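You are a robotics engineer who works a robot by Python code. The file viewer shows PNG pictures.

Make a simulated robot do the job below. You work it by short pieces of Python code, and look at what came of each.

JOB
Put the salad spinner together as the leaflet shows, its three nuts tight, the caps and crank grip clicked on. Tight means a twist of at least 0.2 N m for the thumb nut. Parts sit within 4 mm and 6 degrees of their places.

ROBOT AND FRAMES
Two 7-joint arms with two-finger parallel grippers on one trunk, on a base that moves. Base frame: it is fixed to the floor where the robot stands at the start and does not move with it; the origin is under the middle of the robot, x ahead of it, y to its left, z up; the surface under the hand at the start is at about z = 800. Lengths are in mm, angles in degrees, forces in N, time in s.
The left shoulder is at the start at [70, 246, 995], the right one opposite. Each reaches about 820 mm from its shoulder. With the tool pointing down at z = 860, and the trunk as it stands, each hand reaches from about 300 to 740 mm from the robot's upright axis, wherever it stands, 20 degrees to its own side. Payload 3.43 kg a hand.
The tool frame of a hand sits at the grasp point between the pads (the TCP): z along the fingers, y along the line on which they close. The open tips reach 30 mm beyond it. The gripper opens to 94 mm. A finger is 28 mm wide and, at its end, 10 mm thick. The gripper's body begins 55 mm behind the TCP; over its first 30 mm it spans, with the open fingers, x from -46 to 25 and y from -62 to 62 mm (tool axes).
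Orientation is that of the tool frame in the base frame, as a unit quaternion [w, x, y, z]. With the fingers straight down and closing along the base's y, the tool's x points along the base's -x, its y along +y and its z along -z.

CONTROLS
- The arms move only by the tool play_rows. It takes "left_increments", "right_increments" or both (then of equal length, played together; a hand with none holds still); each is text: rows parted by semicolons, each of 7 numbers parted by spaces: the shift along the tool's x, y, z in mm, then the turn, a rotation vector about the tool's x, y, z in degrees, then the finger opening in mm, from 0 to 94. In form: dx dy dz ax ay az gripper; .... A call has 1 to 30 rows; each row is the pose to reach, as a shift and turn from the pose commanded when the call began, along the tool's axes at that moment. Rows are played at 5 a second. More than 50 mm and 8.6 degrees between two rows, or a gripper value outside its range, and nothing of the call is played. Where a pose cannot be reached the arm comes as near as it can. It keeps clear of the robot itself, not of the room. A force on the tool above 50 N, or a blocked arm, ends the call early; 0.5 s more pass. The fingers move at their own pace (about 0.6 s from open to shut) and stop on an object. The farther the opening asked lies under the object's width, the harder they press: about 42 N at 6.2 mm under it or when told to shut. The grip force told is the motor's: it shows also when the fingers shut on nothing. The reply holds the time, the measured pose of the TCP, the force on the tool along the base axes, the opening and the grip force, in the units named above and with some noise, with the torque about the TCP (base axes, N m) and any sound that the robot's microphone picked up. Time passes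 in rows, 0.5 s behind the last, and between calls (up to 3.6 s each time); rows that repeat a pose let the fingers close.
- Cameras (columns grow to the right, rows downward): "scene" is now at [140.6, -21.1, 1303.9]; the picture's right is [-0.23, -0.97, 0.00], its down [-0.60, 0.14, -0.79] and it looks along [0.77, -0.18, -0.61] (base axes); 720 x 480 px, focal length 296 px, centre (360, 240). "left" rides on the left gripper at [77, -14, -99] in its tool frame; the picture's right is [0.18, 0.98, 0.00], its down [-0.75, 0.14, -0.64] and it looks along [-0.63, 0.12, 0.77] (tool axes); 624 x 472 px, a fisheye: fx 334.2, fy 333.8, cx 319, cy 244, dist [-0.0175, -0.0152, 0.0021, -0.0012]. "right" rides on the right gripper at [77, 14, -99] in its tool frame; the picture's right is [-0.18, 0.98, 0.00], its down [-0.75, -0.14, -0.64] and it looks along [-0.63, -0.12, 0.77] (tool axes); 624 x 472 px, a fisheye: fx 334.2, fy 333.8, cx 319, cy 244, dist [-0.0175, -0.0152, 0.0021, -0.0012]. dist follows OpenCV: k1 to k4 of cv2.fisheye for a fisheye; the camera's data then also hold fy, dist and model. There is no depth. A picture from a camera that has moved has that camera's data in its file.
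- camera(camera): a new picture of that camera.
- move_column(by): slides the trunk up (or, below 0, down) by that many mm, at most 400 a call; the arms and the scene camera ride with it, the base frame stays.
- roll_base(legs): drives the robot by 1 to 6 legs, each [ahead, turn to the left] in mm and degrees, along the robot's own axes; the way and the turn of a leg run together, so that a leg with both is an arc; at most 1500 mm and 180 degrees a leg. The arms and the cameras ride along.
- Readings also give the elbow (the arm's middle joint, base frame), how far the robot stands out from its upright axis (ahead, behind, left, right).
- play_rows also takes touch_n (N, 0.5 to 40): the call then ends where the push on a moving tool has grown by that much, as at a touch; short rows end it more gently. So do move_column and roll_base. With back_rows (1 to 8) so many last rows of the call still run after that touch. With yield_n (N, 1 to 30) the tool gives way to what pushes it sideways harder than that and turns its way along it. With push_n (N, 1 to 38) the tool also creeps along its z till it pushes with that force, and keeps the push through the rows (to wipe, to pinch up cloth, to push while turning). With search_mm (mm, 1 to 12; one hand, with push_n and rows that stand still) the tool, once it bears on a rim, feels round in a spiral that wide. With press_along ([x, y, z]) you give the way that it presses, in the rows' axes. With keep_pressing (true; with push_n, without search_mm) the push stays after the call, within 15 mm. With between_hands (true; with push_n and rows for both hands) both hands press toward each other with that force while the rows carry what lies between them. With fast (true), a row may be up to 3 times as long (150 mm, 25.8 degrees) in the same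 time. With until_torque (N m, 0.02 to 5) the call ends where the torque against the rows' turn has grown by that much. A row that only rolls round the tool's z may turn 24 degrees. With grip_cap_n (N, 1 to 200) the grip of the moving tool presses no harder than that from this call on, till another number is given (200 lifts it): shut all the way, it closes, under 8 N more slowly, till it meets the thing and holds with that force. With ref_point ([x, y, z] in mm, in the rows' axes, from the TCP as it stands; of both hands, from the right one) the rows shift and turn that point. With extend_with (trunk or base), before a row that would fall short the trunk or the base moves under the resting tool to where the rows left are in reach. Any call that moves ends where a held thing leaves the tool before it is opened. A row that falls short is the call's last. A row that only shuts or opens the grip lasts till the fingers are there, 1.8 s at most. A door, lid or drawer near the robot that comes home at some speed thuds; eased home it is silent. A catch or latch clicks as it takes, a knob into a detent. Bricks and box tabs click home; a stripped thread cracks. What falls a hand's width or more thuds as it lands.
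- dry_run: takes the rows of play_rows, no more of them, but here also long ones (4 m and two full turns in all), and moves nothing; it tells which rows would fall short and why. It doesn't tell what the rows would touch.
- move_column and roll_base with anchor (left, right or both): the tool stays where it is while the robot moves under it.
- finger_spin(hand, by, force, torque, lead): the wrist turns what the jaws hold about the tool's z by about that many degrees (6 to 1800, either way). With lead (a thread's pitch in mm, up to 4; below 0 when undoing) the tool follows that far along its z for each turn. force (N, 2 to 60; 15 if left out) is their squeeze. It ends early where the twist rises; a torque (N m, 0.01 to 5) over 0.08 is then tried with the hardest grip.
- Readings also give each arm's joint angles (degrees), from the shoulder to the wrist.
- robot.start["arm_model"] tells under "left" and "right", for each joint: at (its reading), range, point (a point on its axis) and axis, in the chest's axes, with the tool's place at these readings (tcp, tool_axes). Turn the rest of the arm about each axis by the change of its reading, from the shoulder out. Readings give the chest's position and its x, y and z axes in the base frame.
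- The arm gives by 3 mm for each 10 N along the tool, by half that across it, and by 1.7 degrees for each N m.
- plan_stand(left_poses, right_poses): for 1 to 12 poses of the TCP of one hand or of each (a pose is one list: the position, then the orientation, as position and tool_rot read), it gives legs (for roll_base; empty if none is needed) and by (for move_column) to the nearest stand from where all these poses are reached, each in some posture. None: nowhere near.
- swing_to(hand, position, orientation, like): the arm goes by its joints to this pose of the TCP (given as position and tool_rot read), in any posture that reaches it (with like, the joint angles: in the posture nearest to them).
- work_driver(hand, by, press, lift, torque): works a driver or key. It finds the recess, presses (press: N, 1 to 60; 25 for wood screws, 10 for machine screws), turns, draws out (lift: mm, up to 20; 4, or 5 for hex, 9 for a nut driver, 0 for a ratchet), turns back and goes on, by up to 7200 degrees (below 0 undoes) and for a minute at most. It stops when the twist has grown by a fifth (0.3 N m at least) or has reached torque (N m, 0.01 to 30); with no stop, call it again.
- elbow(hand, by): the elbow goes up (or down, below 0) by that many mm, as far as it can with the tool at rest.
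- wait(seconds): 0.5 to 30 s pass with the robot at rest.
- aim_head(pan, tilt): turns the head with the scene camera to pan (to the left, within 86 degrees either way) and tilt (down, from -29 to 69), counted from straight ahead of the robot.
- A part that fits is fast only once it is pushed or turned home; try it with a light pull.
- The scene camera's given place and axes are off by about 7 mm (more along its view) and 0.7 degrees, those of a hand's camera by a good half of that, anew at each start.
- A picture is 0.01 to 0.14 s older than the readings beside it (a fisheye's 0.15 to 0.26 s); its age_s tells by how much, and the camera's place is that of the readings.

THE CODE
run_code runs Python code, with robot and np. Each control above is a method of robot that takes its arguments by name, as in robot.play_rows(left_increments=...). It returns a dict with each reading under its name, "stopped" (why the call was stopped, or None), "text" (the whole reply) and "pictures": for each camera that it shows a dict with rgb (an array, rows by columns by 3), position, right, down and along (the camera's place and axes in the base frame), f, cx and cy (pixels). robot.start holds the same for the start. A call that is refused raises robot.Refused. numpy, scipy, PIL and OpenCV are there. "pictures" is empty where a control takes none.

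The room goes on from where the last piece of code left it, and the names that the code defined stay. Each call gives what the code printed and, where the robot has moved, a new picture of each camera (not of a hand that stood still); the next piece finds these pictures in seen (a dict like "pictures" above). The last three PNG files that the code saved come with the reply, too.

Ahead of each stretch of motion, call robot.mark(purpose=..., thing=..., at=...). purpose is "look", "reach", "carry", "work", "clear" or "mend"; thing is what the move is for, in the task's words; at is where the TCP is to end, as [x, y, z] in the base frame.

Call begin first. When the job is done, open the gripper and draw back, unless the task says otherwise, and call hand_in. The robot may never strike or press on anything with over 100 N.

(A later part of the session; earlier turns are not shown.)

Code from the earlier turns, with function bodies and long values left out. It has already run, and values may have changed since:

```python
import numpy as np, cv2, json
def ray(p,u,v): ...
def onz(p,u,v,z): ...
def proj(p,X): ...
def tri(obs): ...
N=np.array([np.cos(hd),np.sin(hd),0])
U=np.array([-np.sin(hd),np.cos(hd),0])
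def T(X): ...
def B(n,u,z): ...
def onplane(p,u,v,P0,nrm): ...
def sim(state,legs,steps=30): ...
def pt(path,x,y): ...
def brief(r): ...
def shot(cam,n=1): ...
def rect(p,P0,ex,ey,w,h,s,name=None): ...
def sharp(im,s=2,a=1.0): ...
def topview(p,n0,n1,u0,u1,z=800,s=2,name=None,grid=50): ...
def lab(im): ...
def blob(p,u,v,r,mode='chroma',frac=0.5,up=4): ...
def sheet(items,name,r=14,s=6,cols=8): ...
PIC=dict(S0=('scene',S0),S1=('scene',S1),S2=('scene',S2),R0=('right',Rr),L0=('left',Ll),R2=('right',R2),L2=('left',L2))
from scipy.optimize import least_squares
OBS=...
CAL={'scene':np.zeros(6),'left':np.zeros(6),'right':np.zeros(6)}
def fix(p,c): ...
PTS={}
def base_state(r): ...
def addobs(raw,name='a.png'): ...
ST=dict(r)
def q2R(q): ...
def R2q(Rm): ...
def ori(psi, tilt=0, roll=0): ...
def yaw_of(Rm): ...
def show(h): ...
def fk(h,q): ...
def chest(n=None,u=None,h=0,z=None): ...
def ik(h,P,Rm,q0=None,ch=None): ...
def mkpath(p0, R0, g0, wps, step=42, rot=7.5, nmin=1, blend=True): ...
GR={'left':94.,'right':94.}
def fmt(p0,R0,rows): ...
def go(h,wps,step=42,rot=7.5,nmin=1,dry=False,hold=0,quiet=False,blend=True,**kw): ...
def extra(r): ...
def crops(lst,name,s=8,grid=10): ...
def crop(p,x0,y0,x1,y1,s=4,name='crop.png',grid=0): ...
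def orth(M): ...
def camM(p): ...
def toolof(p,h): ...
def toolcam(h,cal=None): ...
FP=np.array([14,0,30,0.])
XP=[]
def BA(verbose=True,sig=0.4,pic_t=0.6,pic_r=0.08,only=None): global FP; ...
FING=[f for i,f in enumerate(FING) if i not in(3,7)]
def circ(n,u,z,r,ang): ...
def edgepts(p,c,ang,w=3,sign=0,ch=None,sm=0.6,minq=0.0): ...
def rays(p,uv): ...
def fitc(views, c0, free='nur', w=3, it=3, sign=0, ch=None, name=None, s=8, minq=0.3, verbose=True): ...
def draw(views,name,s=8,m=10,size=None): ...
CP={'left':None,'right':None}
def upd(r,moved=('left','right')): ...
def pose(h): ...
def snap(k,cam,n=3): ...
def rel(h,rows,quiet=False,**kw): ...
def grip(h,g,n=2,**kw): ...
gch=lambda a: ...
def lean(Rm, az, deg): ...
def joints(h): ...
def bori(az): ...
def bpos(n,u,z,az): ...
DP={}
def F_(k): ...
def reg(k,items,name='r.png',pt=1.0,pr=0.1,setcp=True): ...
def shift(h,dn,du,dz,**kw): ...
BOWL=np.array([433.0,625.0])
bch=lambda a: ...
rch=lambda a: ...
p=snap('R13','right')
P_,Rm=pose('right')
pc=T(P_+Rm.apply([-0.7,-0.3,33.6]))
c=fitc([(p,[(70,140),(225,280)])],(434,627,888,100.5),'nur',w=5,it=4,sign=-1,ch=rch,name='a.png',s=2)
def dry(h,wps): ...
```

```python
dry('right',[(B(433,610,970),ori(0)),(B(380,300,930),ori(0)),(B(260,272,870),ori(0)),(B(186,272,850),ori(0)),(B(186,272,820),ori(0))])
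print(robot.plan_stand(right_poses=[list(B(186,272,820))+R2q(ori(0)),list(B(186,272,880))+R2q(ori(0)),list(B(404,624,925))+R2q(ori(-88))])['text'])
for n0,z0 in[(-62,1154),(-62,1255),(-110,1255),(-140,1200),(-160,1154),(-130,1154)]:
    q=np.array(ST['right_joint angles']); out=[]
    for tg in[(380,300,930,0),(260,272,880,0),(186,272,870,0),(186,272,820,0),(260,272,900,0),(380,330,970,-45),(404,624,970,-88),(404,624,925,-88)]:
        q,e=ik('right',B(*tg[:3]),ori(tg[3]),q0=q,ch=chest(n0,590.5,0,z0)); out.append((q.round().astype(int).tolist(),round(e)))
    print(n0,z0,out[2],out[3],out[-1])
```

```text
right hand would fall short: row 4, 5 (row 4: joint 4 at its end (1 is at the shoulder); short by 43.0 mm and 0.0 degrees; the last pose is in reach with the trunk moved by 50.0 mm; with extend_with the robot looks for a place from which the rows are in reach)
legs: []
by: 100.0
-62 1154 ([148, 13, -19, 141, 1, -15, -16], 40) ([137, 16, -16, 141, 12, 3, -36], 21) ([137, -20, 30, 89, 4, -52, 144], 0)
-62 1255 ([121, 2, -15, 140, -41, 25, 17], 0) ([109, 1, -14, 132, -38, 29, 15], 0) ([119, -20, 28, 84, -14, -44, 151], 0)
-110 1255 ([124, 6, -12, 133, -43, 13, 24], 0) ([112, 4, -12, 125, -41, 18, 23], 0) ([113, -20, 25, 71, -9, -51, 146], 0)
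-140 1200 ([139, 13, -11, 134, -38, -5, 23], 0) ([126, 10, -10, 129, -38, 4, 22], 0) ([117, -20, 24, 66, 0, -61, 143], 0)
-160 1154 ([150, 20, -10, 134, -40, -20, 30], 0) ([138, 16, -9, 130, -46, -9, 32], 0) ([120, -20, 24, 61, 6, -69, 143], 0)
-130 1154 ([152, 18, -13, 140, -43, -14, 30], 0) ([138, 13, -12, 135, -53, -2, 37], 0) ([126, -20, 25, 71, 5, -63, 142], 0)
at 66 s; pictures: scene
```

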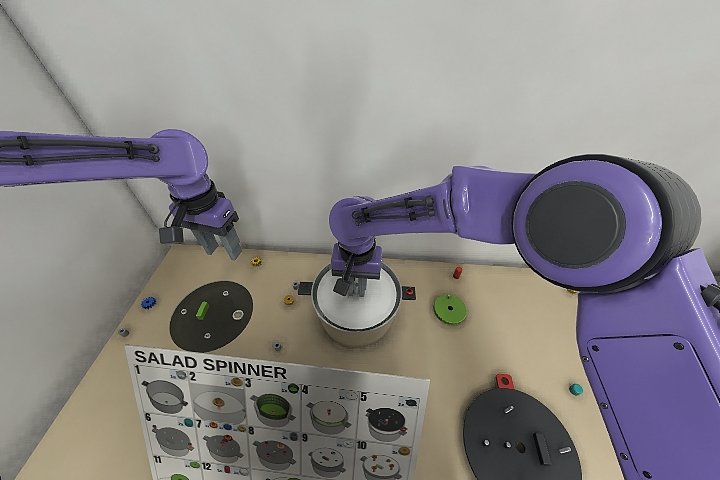

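```python
dry('right',[(B(433,610,970),ori(0)),(B(380,380,960),ori(0)),(B(306,272,900),ori(0)),(B(306,272,820),ori(0)),(B(306,272,900),ori(0)),(B(380,330,970),ori(-45)),(B(404,624,970),ori(-88)),(B(404,624,925),ori(-88))])
dry('right',[(B(433,610,970),ori(20)),(B(380,380,960),ori(100)),(B(306,272,900),ori(179)),(B(306,272,820),ori(179)),(B(306,272,900),ori(179)),(B(380,330,970),ori(135)),(B(404,624,970),ori(92)),(B(404,624,925),ori(92))])
s4,r2=F_('S4'),F_('R2')
for nm,a,b in[('hole',(519.7,447),(535.7,194.5)),('post1',(507.5,444.3),(550,197.3)),('post2',(485.5,442),(565.3,195.3)),('stN',(511,407.3),(542.3,229)),('stNb',(505.3,411.5),(534.8,219.3)),('stR',(568.5,448.7),(510.3,208.5)),('stRb',(559.5,450.8),(502.5,198)),('hNL',(536,432.3),(526.3,213)),('hSL',(542,463),(529.2,189.3)),('hSR',(550,463),(522.2,188))]:
    X,e=tri([(s4,*a),(r2,*b)]); print(nm,T(X),e)
```

```text
every row is in reach
every row is in reach
hole [184.05 300.55 790.25] [array([-0.1,  0.3]), array([-0.1,  0.3])]
post1 [184.38 327.03 802.7 ] [array([-0. ,  0.2]), array([-0. ,  0.1])]
post2 [184.38 366.26 802.22] [array([-0.1,  0.3]), array([-0.1,  0.2])]
stN [241.61 313.15 820.14] [array([-0.1,  0.4]), array([-0.1,  0.4])]
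stNb [241.5  312.64 789.82] [array([-0.1,  0.2]), array([-0.1,  0.2])]
stR [184.09 228.77 820.58] [array([-0. ,  0.1]), array([-0. ,  0.1])]
stRb [184.53 228.55 788.96] [array([-0.1,  0.4]), array([-0.1,  0.4])]
hNL [206.66 272.89 810.08] [array([-0. ,  0.1]), array([-0. ,  0.1])]
hSL [161.73 273.41 803.36] [array([-0. ,  0.1]), array([-0.,  0.])]
hSR [161.53 259.08 800.74] [array([-0.3,  1.2]), array([-0.4,  1.1])]
at 66 s; pictures: scene
```

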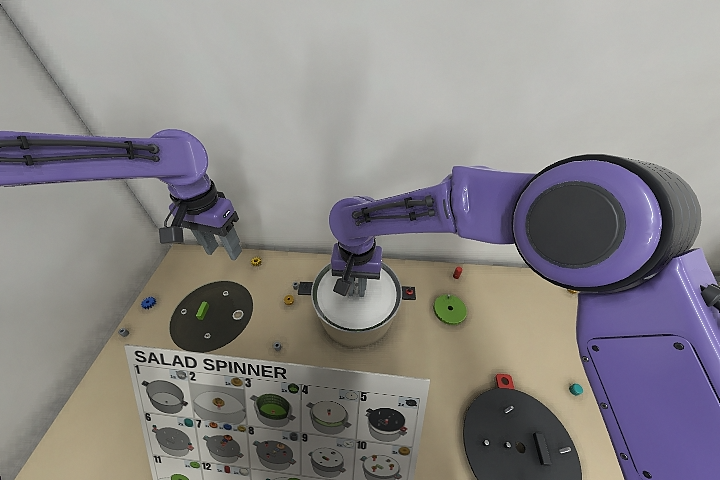

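```python
robot.mark(purpose='clear',thing='drive plate',at=list(B(434,625,960)))
r=grip('right',30,1,quiet=True)
r=go('right',[(B(434,625.5,966),ori(0),40)],step=30,quiet=True)
p=snap('R14','right')
robot.mark(purpose='reach',thing='lid',at=list(B(184,266,821)))
wp=[(B(400,480,975),ori(35),50),(B(325,290,930),ori(80),62),(B(304,266,890),ori(90),64)]
r=go('right',wp); joints('right')
r=upd(robot.roll_base(legs=[[-120,0]])); print(base_state(r),r['stopped']); extra(r); show('right')
p=snap('R15','right'); crop(p,100,0,560,320,2.6,'a.png',20)
crop(F_('R14'),270,110,350,190,8,'b.png',10);
```

```text
R14 tool by cam [432.7  627.6  964.63] yaw 0.21 lean 0.12 0.09
right T [303.25 265.39 892.3 ] yaw 89.9 lean(n,u) 0.15 0.06 open 63.9 grip 0.0 F(n,u,z) [-0.58 -0.26  0.2 ] Tq [0.01, -0.02, 0.01] t 71.9 stop: None
   > right joints allow a turn about the tool's z of: [310.0, -150.0]
right q [156.9, 64.4, 1.8, 131.2, -67.7, -67.3, -25.6] elbow [  86.   81. 1258.] wrist [ 302.  266. 1081.] stands [564.0, 272.0, 491.0, 587.0] chest [ -63.5  590.4 1154.5]
(np.float64(-179.22222168680767), np.float64(590.2688584481184), np.float64(0.05598733992368337)) None
right T [187.37 265.54 890.  ] yaw 89.8 lean(n,u) -0.06 0.15 open 63.9 grip 0.0 F(n,u,z) [ 0.68 -0.6   0.  ] Tq [-0.02, 0.02, 0.0] t 73.3 stop: None
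R15 tool by cam [186.3  264.97 888.98] yaw 89.83 lean -0.05 0.15
at 73 s; pictures: scene, right, left, a.png, b.png
```

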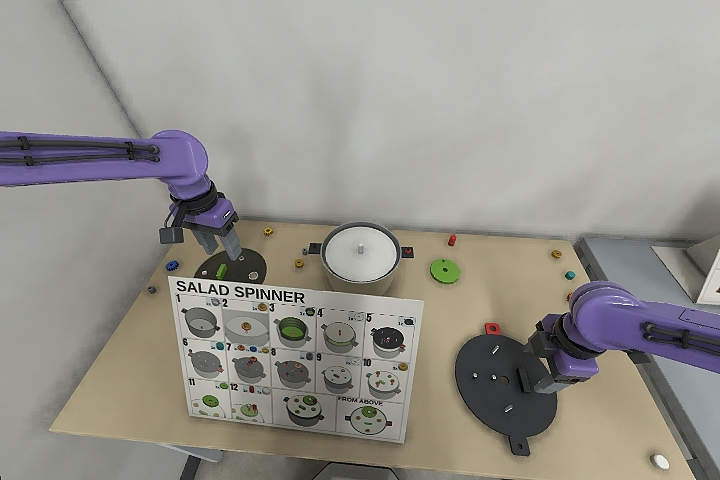

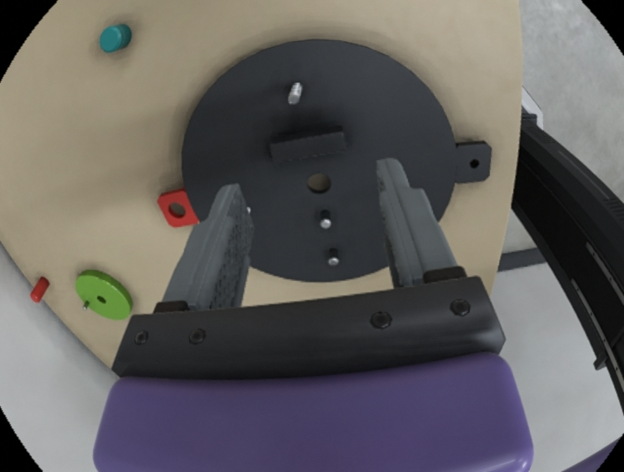

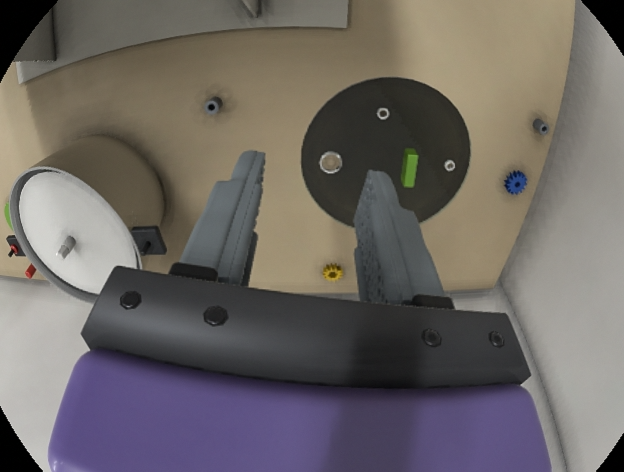

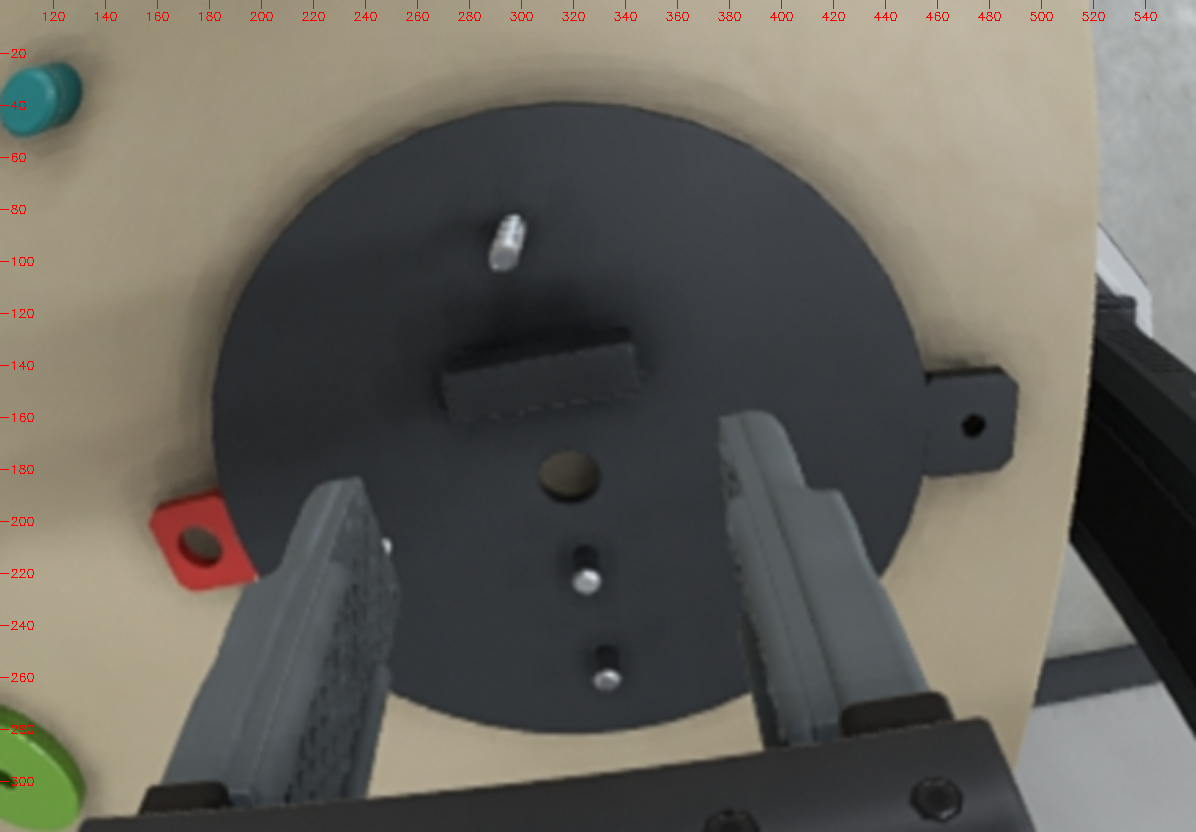

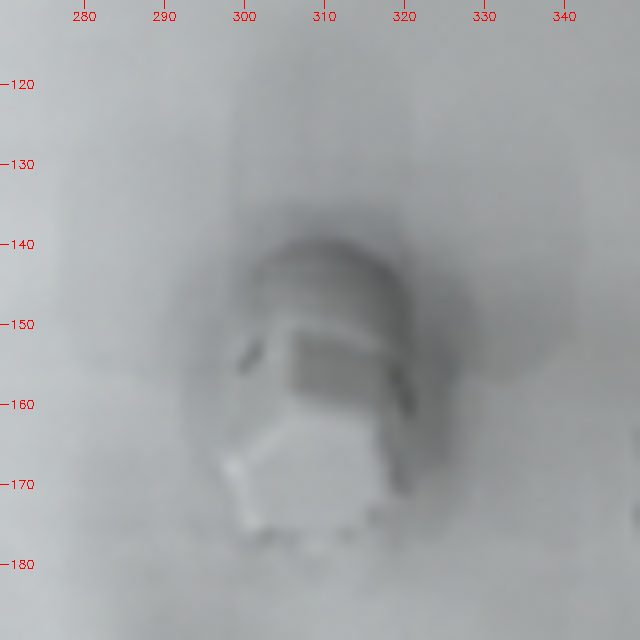

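```python
p=reg('R15',[('teal1',20,'chroma'),('red',17,'chroma'),('ghole',6,'dark')],name=None)
S7=snap('S7','scene'); L13=snap('L13','left')
lch=lambda a:a[...,0]-a[...,2]+0.5*a[...,0]
ld=fitc([(p,[(-135,-20),(-160,-105),(60,120),(205,250)]),(F_('S4'),[(15,120),(-80,-15)]),(F_('R2'),[(15,165),(195,345)]),(F_('L2'),[(15,165),(195,260)])],(184.3,300.5,789,101.5),'nuzr',w=3,sign=1,ch=lch,name='a.png',s=2)
for z in(788.5,790):
    print('z',z)
    h0=fitc([(p,None)],(184.3,300.5,z,8.2),'nur',w=2.5); h1=fitc([(p,None)],(301,300.5,z,7.5),'nur',w=2.5); h2=fitc([(p,None)],(68.5,300.5,z,3.5),'nur',w=2.5)
draw([(p,[h0]),(p,[h1]),(p,[h2])],'b.png',12)
for nm,uv,z in[('post1',(325.3,223),802.5),('post2',(333,260.7),802.5),('stud',(293,98.5),820.5),('h1',(269.5,143.5),805),('h2',(343,131.3),805),('h3',(346,149.5),805),('h4',(272.5,162),805)]: print(nm,T(onz(p,*uv,z)))
```

```text
reg R15 before {'teal1': [1.0, -0.3], 'red': [-0.1, 3.9], 'ghole': [1.2, 3.4]} after 1.0
  tool [183.39 265.7  892.13] shift [-2.91  0.73  3.14]
L13 tool by cam [ 322.85  899.54 1007.43] yaw -10.18 lean -0.20 -0.25
circle [186.54 302.43 786.92 103.33] mad px 0.30 n 236
z 788.5
circle [186.27 301.65 788.5    8.5 ] mad px 0.15 n 87
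circle [303.07 301.53 788.5    7.49] mad px 0.05 n 90
circle [ 69.14 301.78 788.5    3.69] mad px 0.11 n 90
z 790
circle [186.11 300.8  790.     8.44] mad px 0.15 n 87
circle [302.08 300.68 790.     7.44] mad px 0.05 n 90
circle [ 69.82 300.92 790.     3.66] mad px 0.11 n 90
post1 [186.26 327.38 802.5 ]
post2 [186.63 365.62 802.5 ]
stud [186.62 228.22 820.5 ]
h1 [209.27 257.86 805.  ]
h2 [163.28 258.45 805.  ]
h3 [163.29 271.02 805.  ]
h4 [210.69 270.92 805.  ]
at 73 s; pictures: a.png, b.png
```

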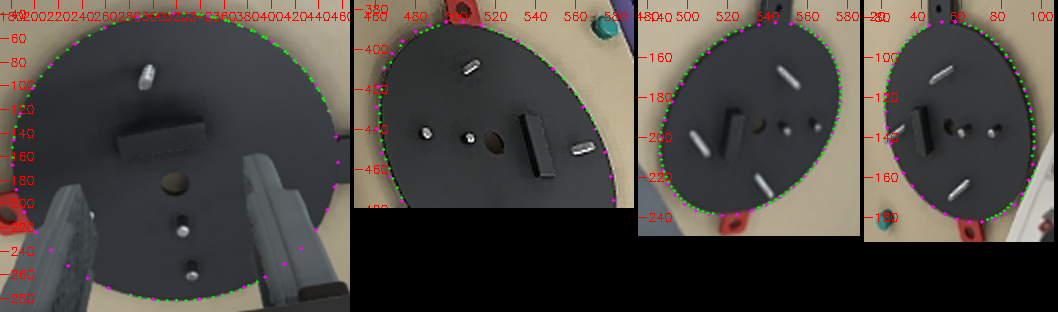

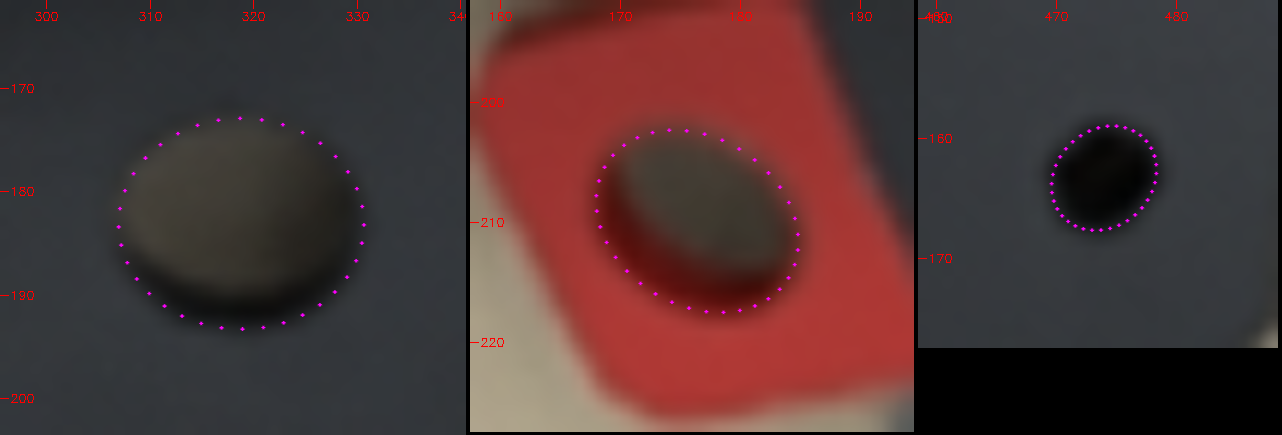

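```python
CP['right']=None
r=go('right',[(B(185,264.8,822.5),ori(90),58)],step=28,hold=1)
p=snap('R16','right'); P_,Rm=pose('right')
def lidfit(p,c0,yaw,z,name=None):
    a=np.array([np.cos(np.radians(yaw)),np.sin(np.radians(yaw))])
    h0=fitc([(p,None)],(*c0,z,8.5),'nur',w=5,verbose=False); c0=h0[:2]
    h1=fitc([(p,None)],(*(c0+116.2*a),z,7.5),'nur',w=4,verbose=False); h2=fitc([(p,None)],(*(c0-116.2*a),z,3.7),'nur',w=3.5,verbose=False)
    d=h1[:2]-h2[:2]; print(h0,h1,h2,'sep',np.linalg.norm(d).round(2),'yaw',np.degrees(np.arctan2(d[1],d[0])).round(2))
    if name: draw([(p,[h0]),(p,[h1]),(p,[h2])],name,12)
    return h0,h1,h2
h0,h1,h2=lidfit(p,(185,300.6),0,789.5,'a.png')
```

```text
right T [182.35 264.22 824.4 ] yaw 89.7 lean(n,u) -0.05 -0.10 open 58.3 grip 0.0 F(n,u,z) [-0.3  -0.41 -0.6 ] Tq [-0.01, -0.03, 0.0] t 74.9 stop: None
   > right joints allow a turn about the tool's z of: [330.0, -150.0]
R16 tool by cam [182.45 264.83 824.13] yaw 89.95 lean 0.03 -0.06
[185.33 300.65 789.5    8.52] [302.24 301.2  789.5    7.46] [ 68.89 300.22 789.5    3.61] sep 233.35 yaw 0.24
at 75 s; pictures: scene, right, a.png
```

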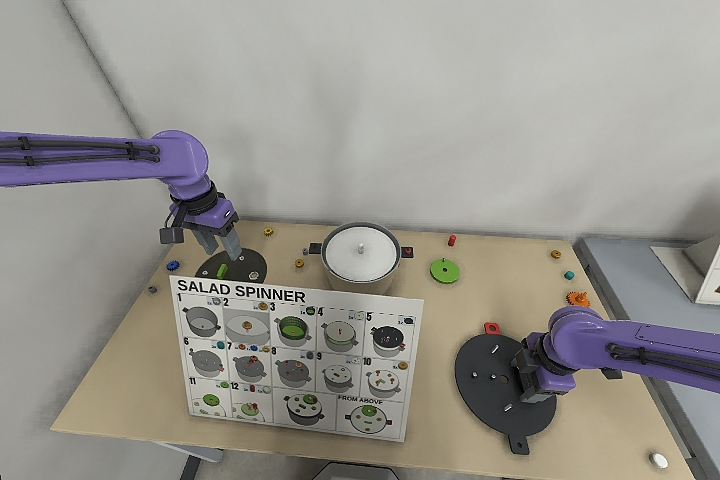

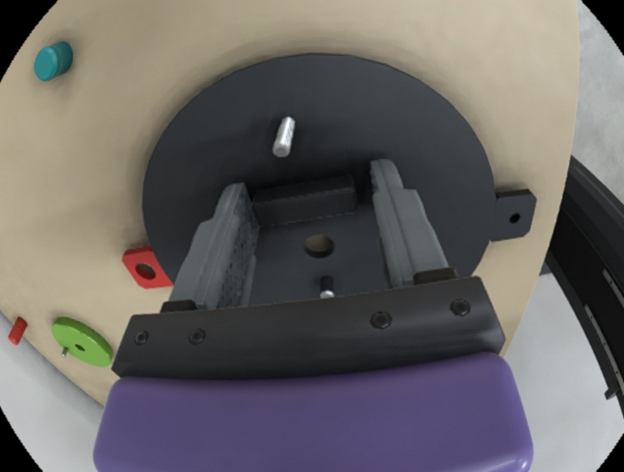

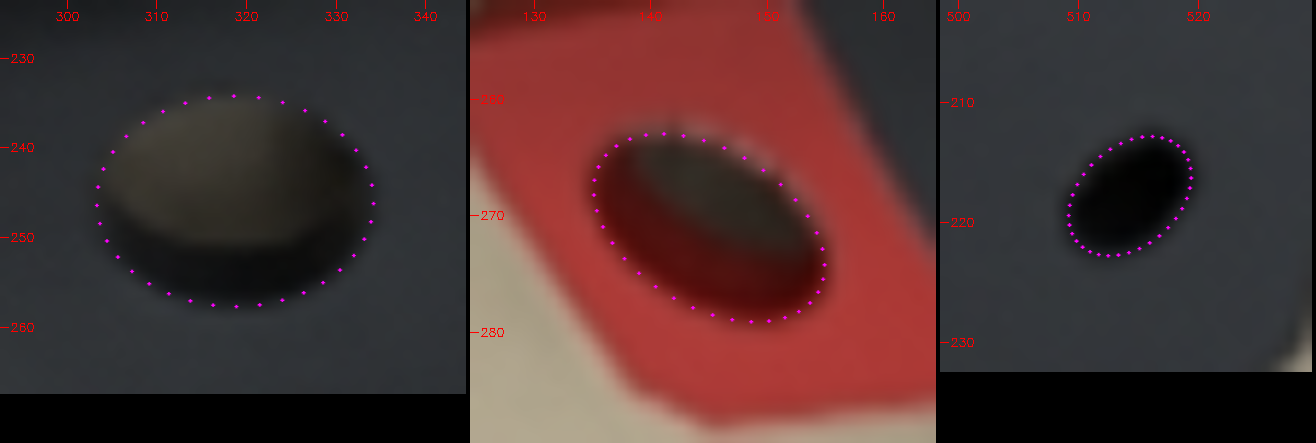

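```python
P_,Rm=pose('right')
r=go('right',[(P_+2.9*N-[0,0,2.3],Rm,54)],quiet=True)
r=grip('right',0,1)
p=snap('R17','right'); P_,Rm=pose('right')
h0,h1,h2=lidfit(p,(185.3,300.6),0,789.5)
LT0=[Rm.inv().apply(B(*h[:3])-P_) for h in(h0,h1,h2)]; print(LT0); UV0=[proj(p,B(*h[:3])) for h in(h0,h1,h2)]; print(UV0)
robot.mark(purpose='carry',thing='lid',at=list(B(398,624,925)))
r=go('right',[(P_+[0,0,40],Rm),(B(200,272,905),ori(82))],step=30,hold=1)
p=snap('R18','right'); P_,Rm=pose('right')
print([blob(p,*uv,r_,'all') for uv,r_ in zip(UV0,(20,14,9))],[blob(PIC['R17'][1],*uv,r_,'all') for uv,r_ in zip(UV0,(20,14,9))])
```

```text
right T [183.87 264.79 822.2 ] yaw 89.9 lean(n,u) 0.10 -0.05 open 47.5 grip 41.8 F(n,u,z) [-0.21  0.08  0.8 ] Tq [-0.22, -0.38, -0.03] t 76.7 stop: None
   > right joints allow a turn about the tool's z of: [330.0, -150.0]
R17 tool by cam [185.   265.6  822.92] yaw 89.92 lean 0.02 0.01
[185.2  302.39 789.5    8.58] [302.8  302.94 789.5    7.53] [ 67.69 301.84 789.5    3.62] sep 235.11 yaw 0.27
[array([-36.78,  -0.13,  33.43]), array([ -37.5 , -117.73,   33.48]), array([-36.06, 117.37,  33.39])]
[array([323.89, 248.26]), array([147.32, 273.23]), array([520.16, 219.29])]
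right T [199.21 270.36 904.  ] yaw 82.3 lean(n,u) 0.25 -0.26 open 47.5 grip 41.6 F(n,u,z) [-0.04  0.64 -2.3 ] Tq [-0.11, -0.0, 0.03] t 78.1 stop: None
   > right joints allow a turn about the tool's z of: [300.0, -160.0]
R18 tool by cam [200.83 271.22 903.3 ] yaw 82.40 lean 0.34 -0.35
[(323.66354129371047, 244.42997374388352), (147.97501115573405, 270.2109177450543), (520.4442800788954, 219.4240631163708)] [(325.63196144229505, 250.5099256481116), (147.814759497549, 272.5866779003268), (520.2010469397147, 219.30420693357877)]
at 78 s; pictures: scene, right
```

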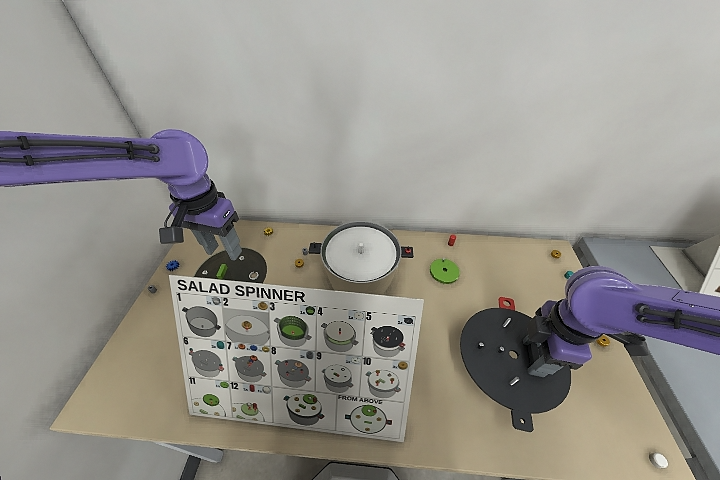

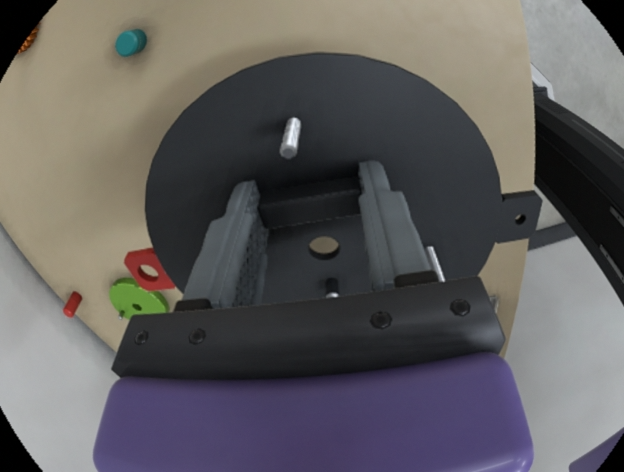

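```python
r=upd(robot.roll_base(legs=[[134,0]])); print(base_state(r),r['stopped']); extra(r); show('right')
yb=2.0
def lidtcp(z,c=BOWL,yaw=yb): return B(c[0],c[1],z)-36.3*(np.cos(np.radians(yaw))*N+np.sin(np.radians(yaw))*U)
wp=[(B(385,330,965),ori(55)),(B(398,520,985),ori(15)),(lidtcp(980),ori(yb-0.3)),(lidtcp(956),ori(yb-0.3))]
r=go('right',wp,dry=True)
if 'every row is in reach' in r['text']:
    r=go('right',wp,step=38,hold=1); joints('right')
    p=snap('R19','right'); crops([(p,110,225,75,75),(p,290,215,65,65),(p,485,175,70,70)],'a.png',6.5)
```

```text
(np.float64(-48.21891232440589), np.float64(589.6832509867068), np.float64(0.12497644790386396)) None
right T [333.8  272.37 904.5 ] yaw 82.4 lean(n,u) 0.41 -0.21 open 47.5 grip 41.9 F(n,u,z) [ 0.14 -0.01 -2.1 ] Tq [-0.11, -0.0, 0.0] t 80.1 stop: None
14 every row is in reach
right T [397.98 624.56 954.  ] yaw 2.1 lean(n,u) -0.30 0.13 open 47.5 grip 41.8 F(n,u,z) [-0.37 -0.34 -2.4 ] Tq [-0.02, 0.08, -0.01] t 83.8 stop: None
   > right joints allow a turn about the tool's z of: [20.0, -310.0]
right q [137.1, -10.1, 39.1, 94.4, -10.5, -56.7, 66.8] elbow [ 231.  416. 1344.] wrist [ 398.  624. 1143.] stands [564.0, 272.0, 491.0, 309.0] chest [ -48.3  591.2 1154.4]
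R19 tool by cam [399.03 625.7  953.69] yaw 2.12 lean -0.27 0.24
at 84 s; pictures: scene, right, left, a.png
```

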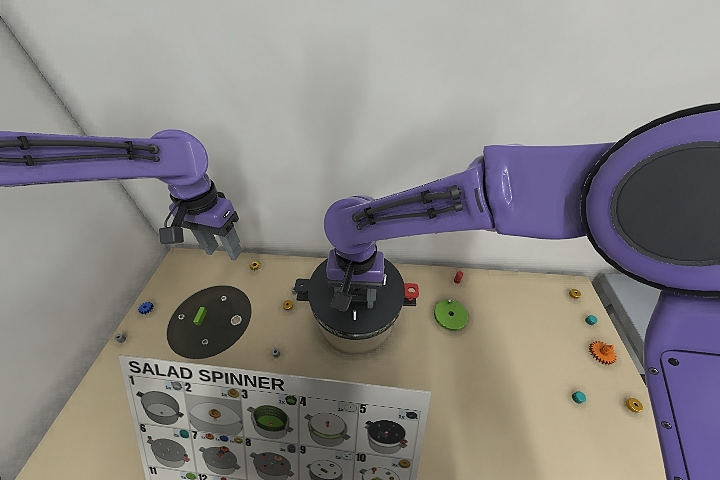

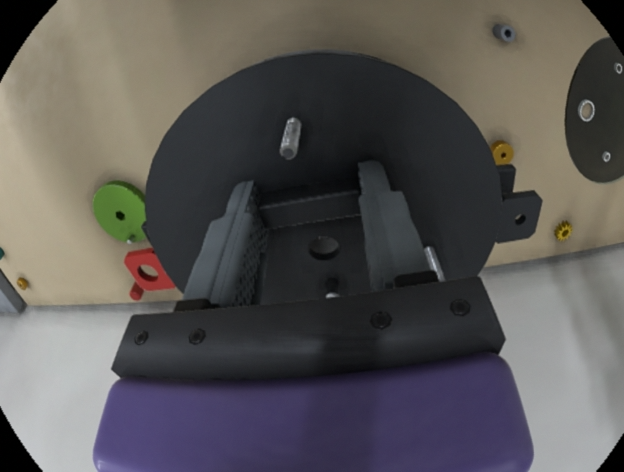

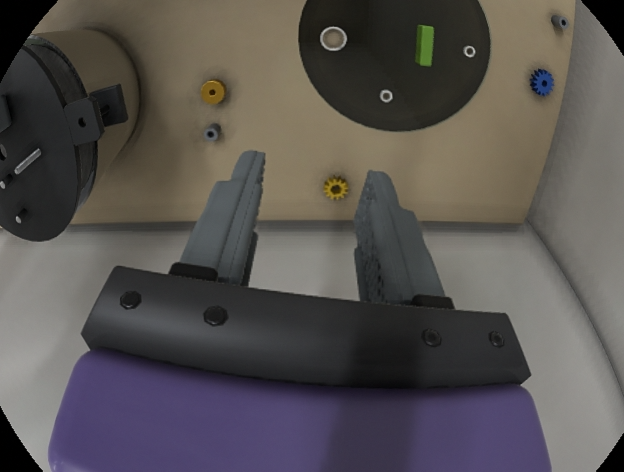

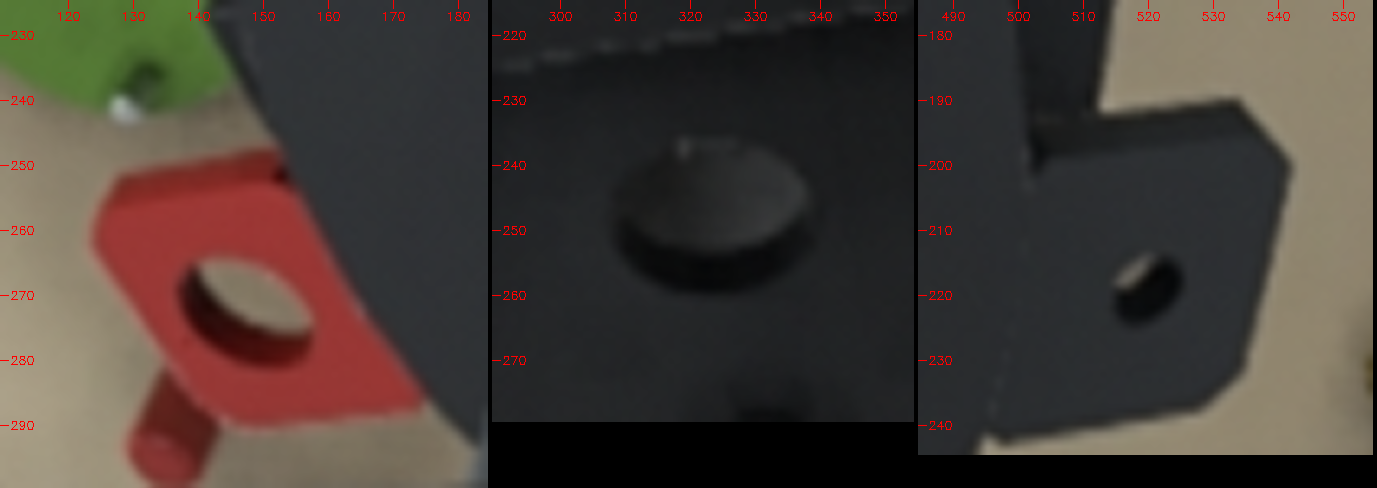

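```python
L14=snap('L14','left')
def auto(k,items):
    p=fix(PIC[k][1],PIC[k][0]); return [(nm,k,*proj(p,PTS[nm]),rr,md) for nm,rr,md in items]
raw=auto('R19',[('sp3',17,'chroma'),('yellow',14,'all'),('ghole',7,'dark'),('cvB',15,'light'),('cvF',7,'light'),('cvN',7,'light'),('nut2',9,'all')])
raw+=auto('R13',[('yellow',16,'all'),('ghole',7,'dark'),('nut2',10,'all'),('red',19,'chroma')])+auto('R12',[('yellow',15,'all'),('ghole',7,'dark'),('nut2',9,'all'),('red',18,'chroma'),('cvB',15,'light')])
raw+=auto('L14',[('yellow',18,'all'),('nut3',18,'all'),('sp1',13,'chroma'),('cvB',18,'light'),('cvF',10,'light'),('cvL',9,'light'),('blue',18,'chroma'),('sp2',13,'chroma')])
raw+=auto('L12',[('yellow',18,'all'),('nut3',18,'all'),('sp1',13,'chroma'),('cvB',18,'light'),('cvF',10,'light'),('cvL',9,'light'),('blue',18,'chroma'),('sp2',13,'chroma')])
raw+=[('pegR2','R12',125.7,235.6,0,None),('pegL2','R12',533,160,0,None),('pegL2','L12',100.8,130.7,0,None)]
addobs(raw)
crops([(F_('R13'),95,232,40,40),(F_('R13'),527,155,40,40),(L14,55,70,80,80)],'b.png',8)
```

```text
L14 tool by cam [ 454.82  898.84 1009.26] yaw -10.18 lean 0.12 -0.22
at 84 s; pictures: a.png, b.png
```

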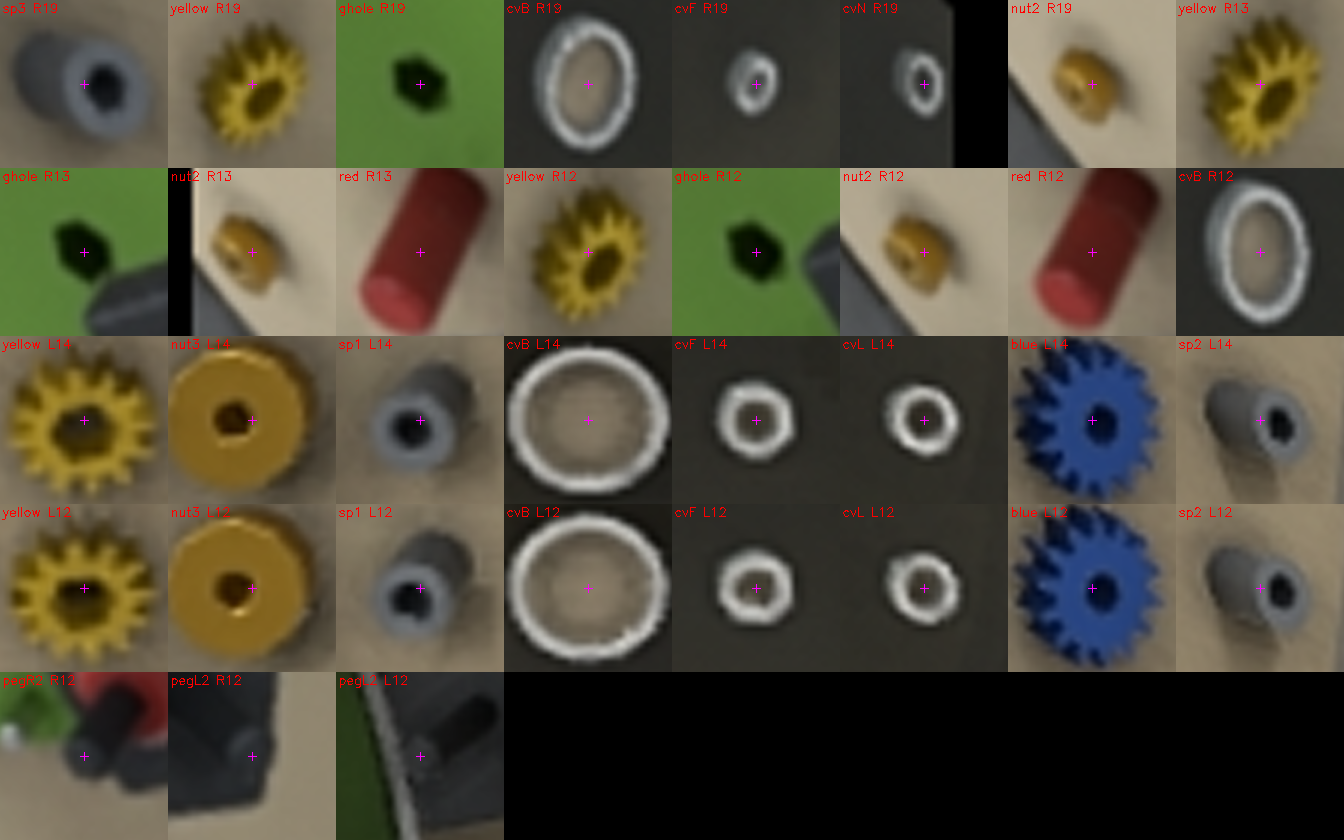

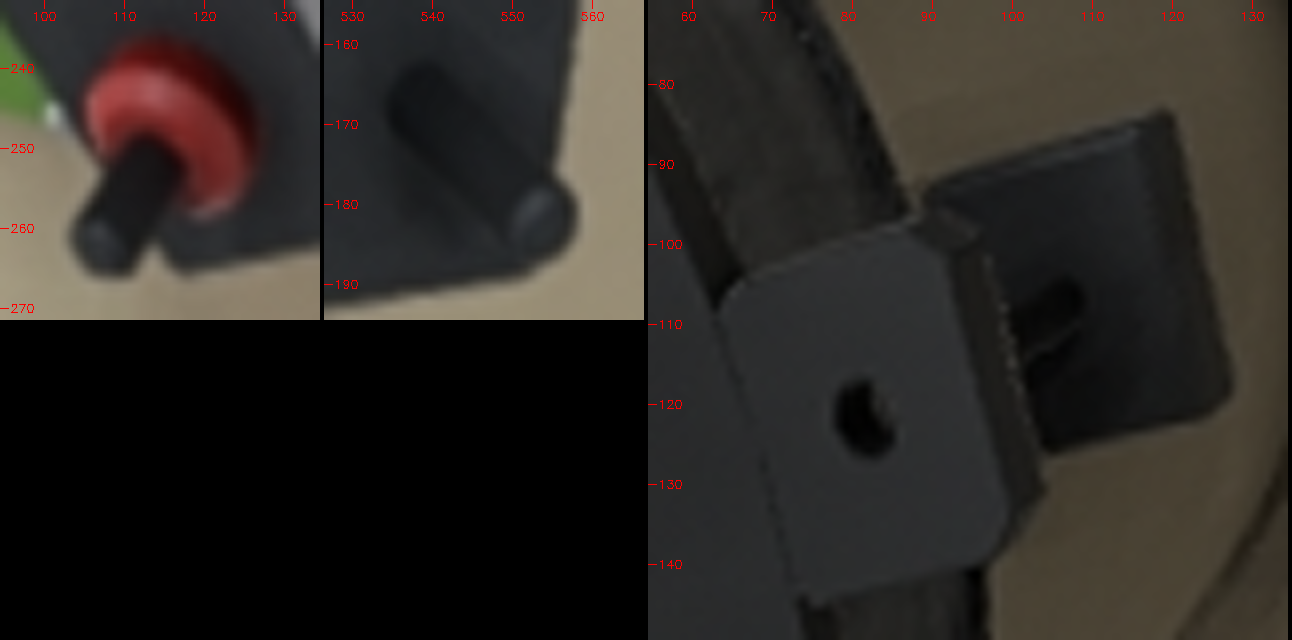

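```python
import inspect
LOOSE={'R3','L3','S3','R4','R15','L11','R14'}
def BA(verbose=True,sig=0.4,pic_t=0.8,pic_r=0.08,only=None):
    global FP
    names=sorted({o[0] for o in OBS}); names=[n for n in names if sum(o[0]==n for o in OBS)>=2]
    ob=[o for o in OBS if o[0] in names]; pks=sorted({o[1] for o in ob}); cams=['scene','left','right']
    X0=[tri([(F_(o[1]),o[2],o[3]) for o in ob if o[0]==n])[0] for n in names]
    x0=np.concatenate([CAL[c] for c in cams]+[FP]+[DP.get(k,np.zeros(6)) for k in pks]+X0); k0=22; k1=22+6*len(pks)
    pri={'scene':np.array([5,5,8,.6,.6,.6]),'left':np.array([3,3,6,.4,.4,.4]),'right':np.array([3,3,6,.4,.4,.4])}
    idx={k:[i for i,o in enumerate(ob) if o[1]==k] for k in pks}; pi=np.array([names.index(o[0]) for o in ob]); uv=np.array([o[2:4] for o in ob]); sg=np.array([o[4] if len(o)>4 else sig for o in ob])
    ps=np.array([np.array([pic_t]*3+[pic_r]*3)*(3 if k in LOOSE else 1) for k in pks]); cache={}
    def f(x,raw=False):
        cal={c:x[6*i:6*i+6] for i,c in enumerate(cams)}; fp=x[18:22]; dp=x[k0:k1].reshape(-1,6); X=x[k1:].reshape(-1,3)
        e=np.zeros((len(ob),2))
        for j,k in enumerate(pks):
            cc=cal[PIC[k][0]]+dp[j]; key=cc.tobytes()+X[pi[idx[k]]].tobytes()
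            if (k,key) not in cache: cache[(k,key)]=np.atleast_2d(proj(fix(PIC[k][1],cc),X[pi[idx[k]]]))-uv[idx[k]]
            e[idx[k]]=cache[(k,key)]
        key=x[6:22].tobytes()
        if key not in cache:
            tc={h:toolcam(h,cal[h]) for h in('left','right')}
            cache[key]=np.array([proj(tc[h],[sx*fp[0]+fp[3],sy*(op/2+fp[1]),fp[2]])-[u,v] for h,op,sx,sy,u,v in FING])
        ef=cache[key]
        if raw: return e,cal,dp,X,fp,ef
        res=[(e/sg[:,None]).ravel(),ef.ravel()/0.5,(fp-[14,0,30,0])/[2,.5,.5,.3]]+[cal[c]/pri[c] for c in cams]+[(dp/ps).ravel()]
        D=dict(zip(names,X))
        for g in XP: res.append(np.atleast_1d(g(D)))
        return np.concatenate(res)
    s=least_squares(f,x0,loss='soft_l1',f_scale=2.0,max_nfev=25)
    e,cal,dp,X,FP,ef=f(s.x,True); sd=np.sqrt(np.diag(np.linalg.inv(s.jac.T@s.jac)))
    for i,c in enumerate(cams):
        CAL[c]=cal[c].copy(); print(c,np.round(cal[c],2).tolist(),'sd',np.round(sd[6*i:6*i+6],2).tolist())
    for j,k in enumerate(pks): DP[k]=dp[j].copy()
    print('finger',FP,'res',np.abs(ef).max().round(2),'rms',np.sqrt((e**2).mean()).round(2))
    for i,n in enumerate(names):
        PTS[n]=X[i].copy()
        if verbose and (only is None or n in only): print(n,T(X[i]).round(1),'sd',sd[k1+3*i:][:3].round(1),'maxres',np.abs(e[pi==i]).max().round(1))
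    for o,ee in zip(ob,e):
        if np.abs(ee).max()>1.5: print('  big',o[:2],ee)
def tool(k): return toolof(fix(PIC[k][1],DP.get(k,np.zeros(6))),PIC[k][0])
addobs([('pegR2','R13',107,261.8,0,None),('pegL2','R13',554.3,182.3,0,None)],None)
XP[:]=[lambda D:(D['pegR2'][2]-D['pegL2'][2])/0.3 if 'pegR2' in D else 0]
BA(only=['pegR2','pegL2','yellow','blue','nut3','sp1','sp2','sp3'])
p=F_('R19'); CP['right']=tool('R19'); P_,Rm=pose('right'); show('right')
for z in(919.5,921.5): h0,h1,h2=lidfit(p,T(P_+Rm.apply(LT0[0]))[:2],-88,z,'a.png')
print('peg sep',np.linalg.norm(PTS['pegR2']-PTS['pegL2']))
```

```text
scene [5.7, -0.71, 1.15, 0.4, 0.55, -0.19] sd [1.21, 1.43, 1.21, 0.1, 0.08, 0.07]
left [2.11, 2.41, 1.89, 0.02, 0.4, 0.17] sd [0.29, 0.51, 0.97, 0.1, 0.08, 0.07]
right [3.69, -1.04, -8.45, -0.36, 0.11, -0.2] sd [0.28, 0.53, 0.98, 0.11, 0.07, 0.06]
finger [13.51  0.2  30.    0.07] res 0.31 rms 0.18
blue [ 413.9 1151.9  784.6] sd [0.8 0.7 1.3] maxres 0.3
nut3 [453.9 800.7 783.9] sd [0.6 0.7 1.6] maxres 0.4
pegL2 [428.5 741.8 904.2] sd [0.6 0.5 1.1] maxres 0.2
pegR2 [436.8 512.6 904.2] sd [0.6 1.  1.2] maxres 0.0
sp1 [496.8 793.4 787.9] sd [0.6 0.8 1.9] maxres 0.3
sp2 [ 332.9 1162.9  787. ] sd [0.7 0.8 1.4] maxres 0.3
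sp3 [332.5 796.8 787.7] sd [0.6 0.6 1.3] maxres 0.2
yellow [568.  924.6 782.9] sd [0.8 0.6 1.3] maxres 0.4
right T [398.08 625.49 953.44] yaw 2.2 lean(n,u) -0.30 0.23 open 47.5 grip 41.8 F(n,u,z) [-0.37 -0.34 -2.4 ] Tq [-0.02, 0.08, -0.01] t 83.8 stop: None
[435.01 626.62 919.5    8.75] [439.61 509.8  919.5    7.71] [430.12 744.6  919.5    3.66] sep 234.99 yaw -87.69
[433.3  626.83 921.5    8.62] [437.83 511.68 921.5    7.6 ] [428.49 743.11 921.5    3.61] sep 231.62 yaw -87.69
peg sep 229.39612909797566
at 84 s; pictures: a.png
```

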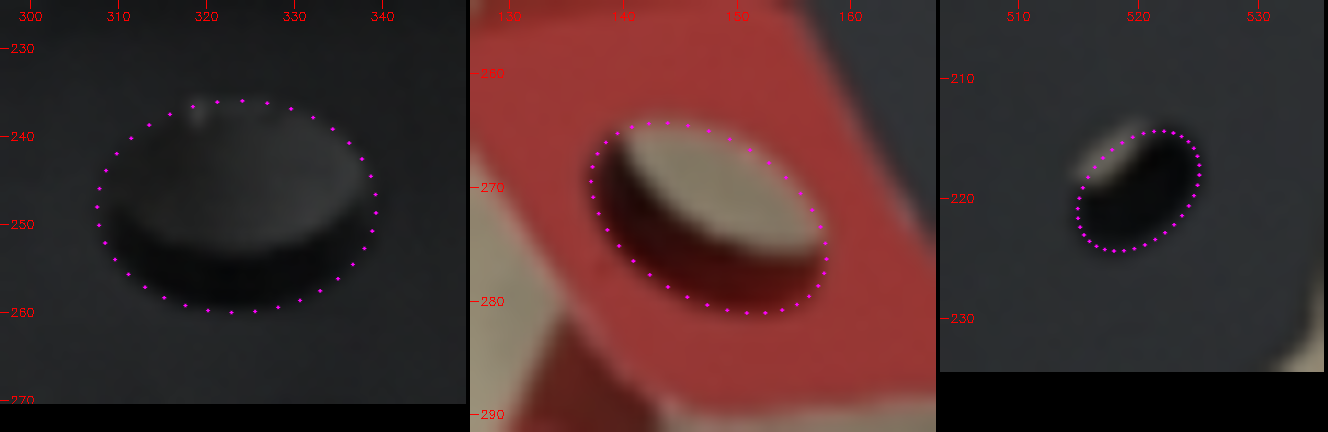

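```python
lc=B(433.2,626.9,921.6); off=Rm.inv().apply(lc-P_); R1=ori(yaw_of(Rm)-0.24)
tg=lambda z:B(433.5,627.1,z)-R1.apply(off)
r=go('right',[(tg(912),R1),(tg(888),R1)],step=4.5,touch_n=5)
p=snap('R20','right'); P_,Rm=pose('right'); print(T(P_+Rm.apply(off)))
L15=snap('L15','left')
crops([(p,110,225,75,75),(p,290,215,65,65),(p,485,175,70,70)],'a.png',6.5); crop(L15,0,30,150,240,4,'b.png',20);
```

```text
right T [398.36 625.04 926.7 ] yaw 1.7 lean(n,u) -0.06 -0.15 open 47.5 grip 42.1 F(n,u,z) [ 0.21 -0.08 -2.3 ] Tq [0.05, 0.07, 0.0] t 86.2 stop: stopped in row 9 (right hand): the force on the tool changed by as much as was asked; the commanded pose now lies on the row's line, as far along as the tool got
   > right joints allow a turn about the tool's z of: [10.0, -290.0]
   > stopped in row 9 (right hand): the force on the tool changed by as much as was asked; the commanded pose now lies on the row's line, as far along as the tool got
R20 tool by cam [399.01 625.12 925.72] yaw 1.86 lean 0.06 -0.15
[434.35 626.13 894.09]
L15 tool by cam [ 454.66  898.85 1009.25] yaw -10.18 lean 0.11 -0.22
at 86 s; pictures: scene, right, a.png, b.png
```

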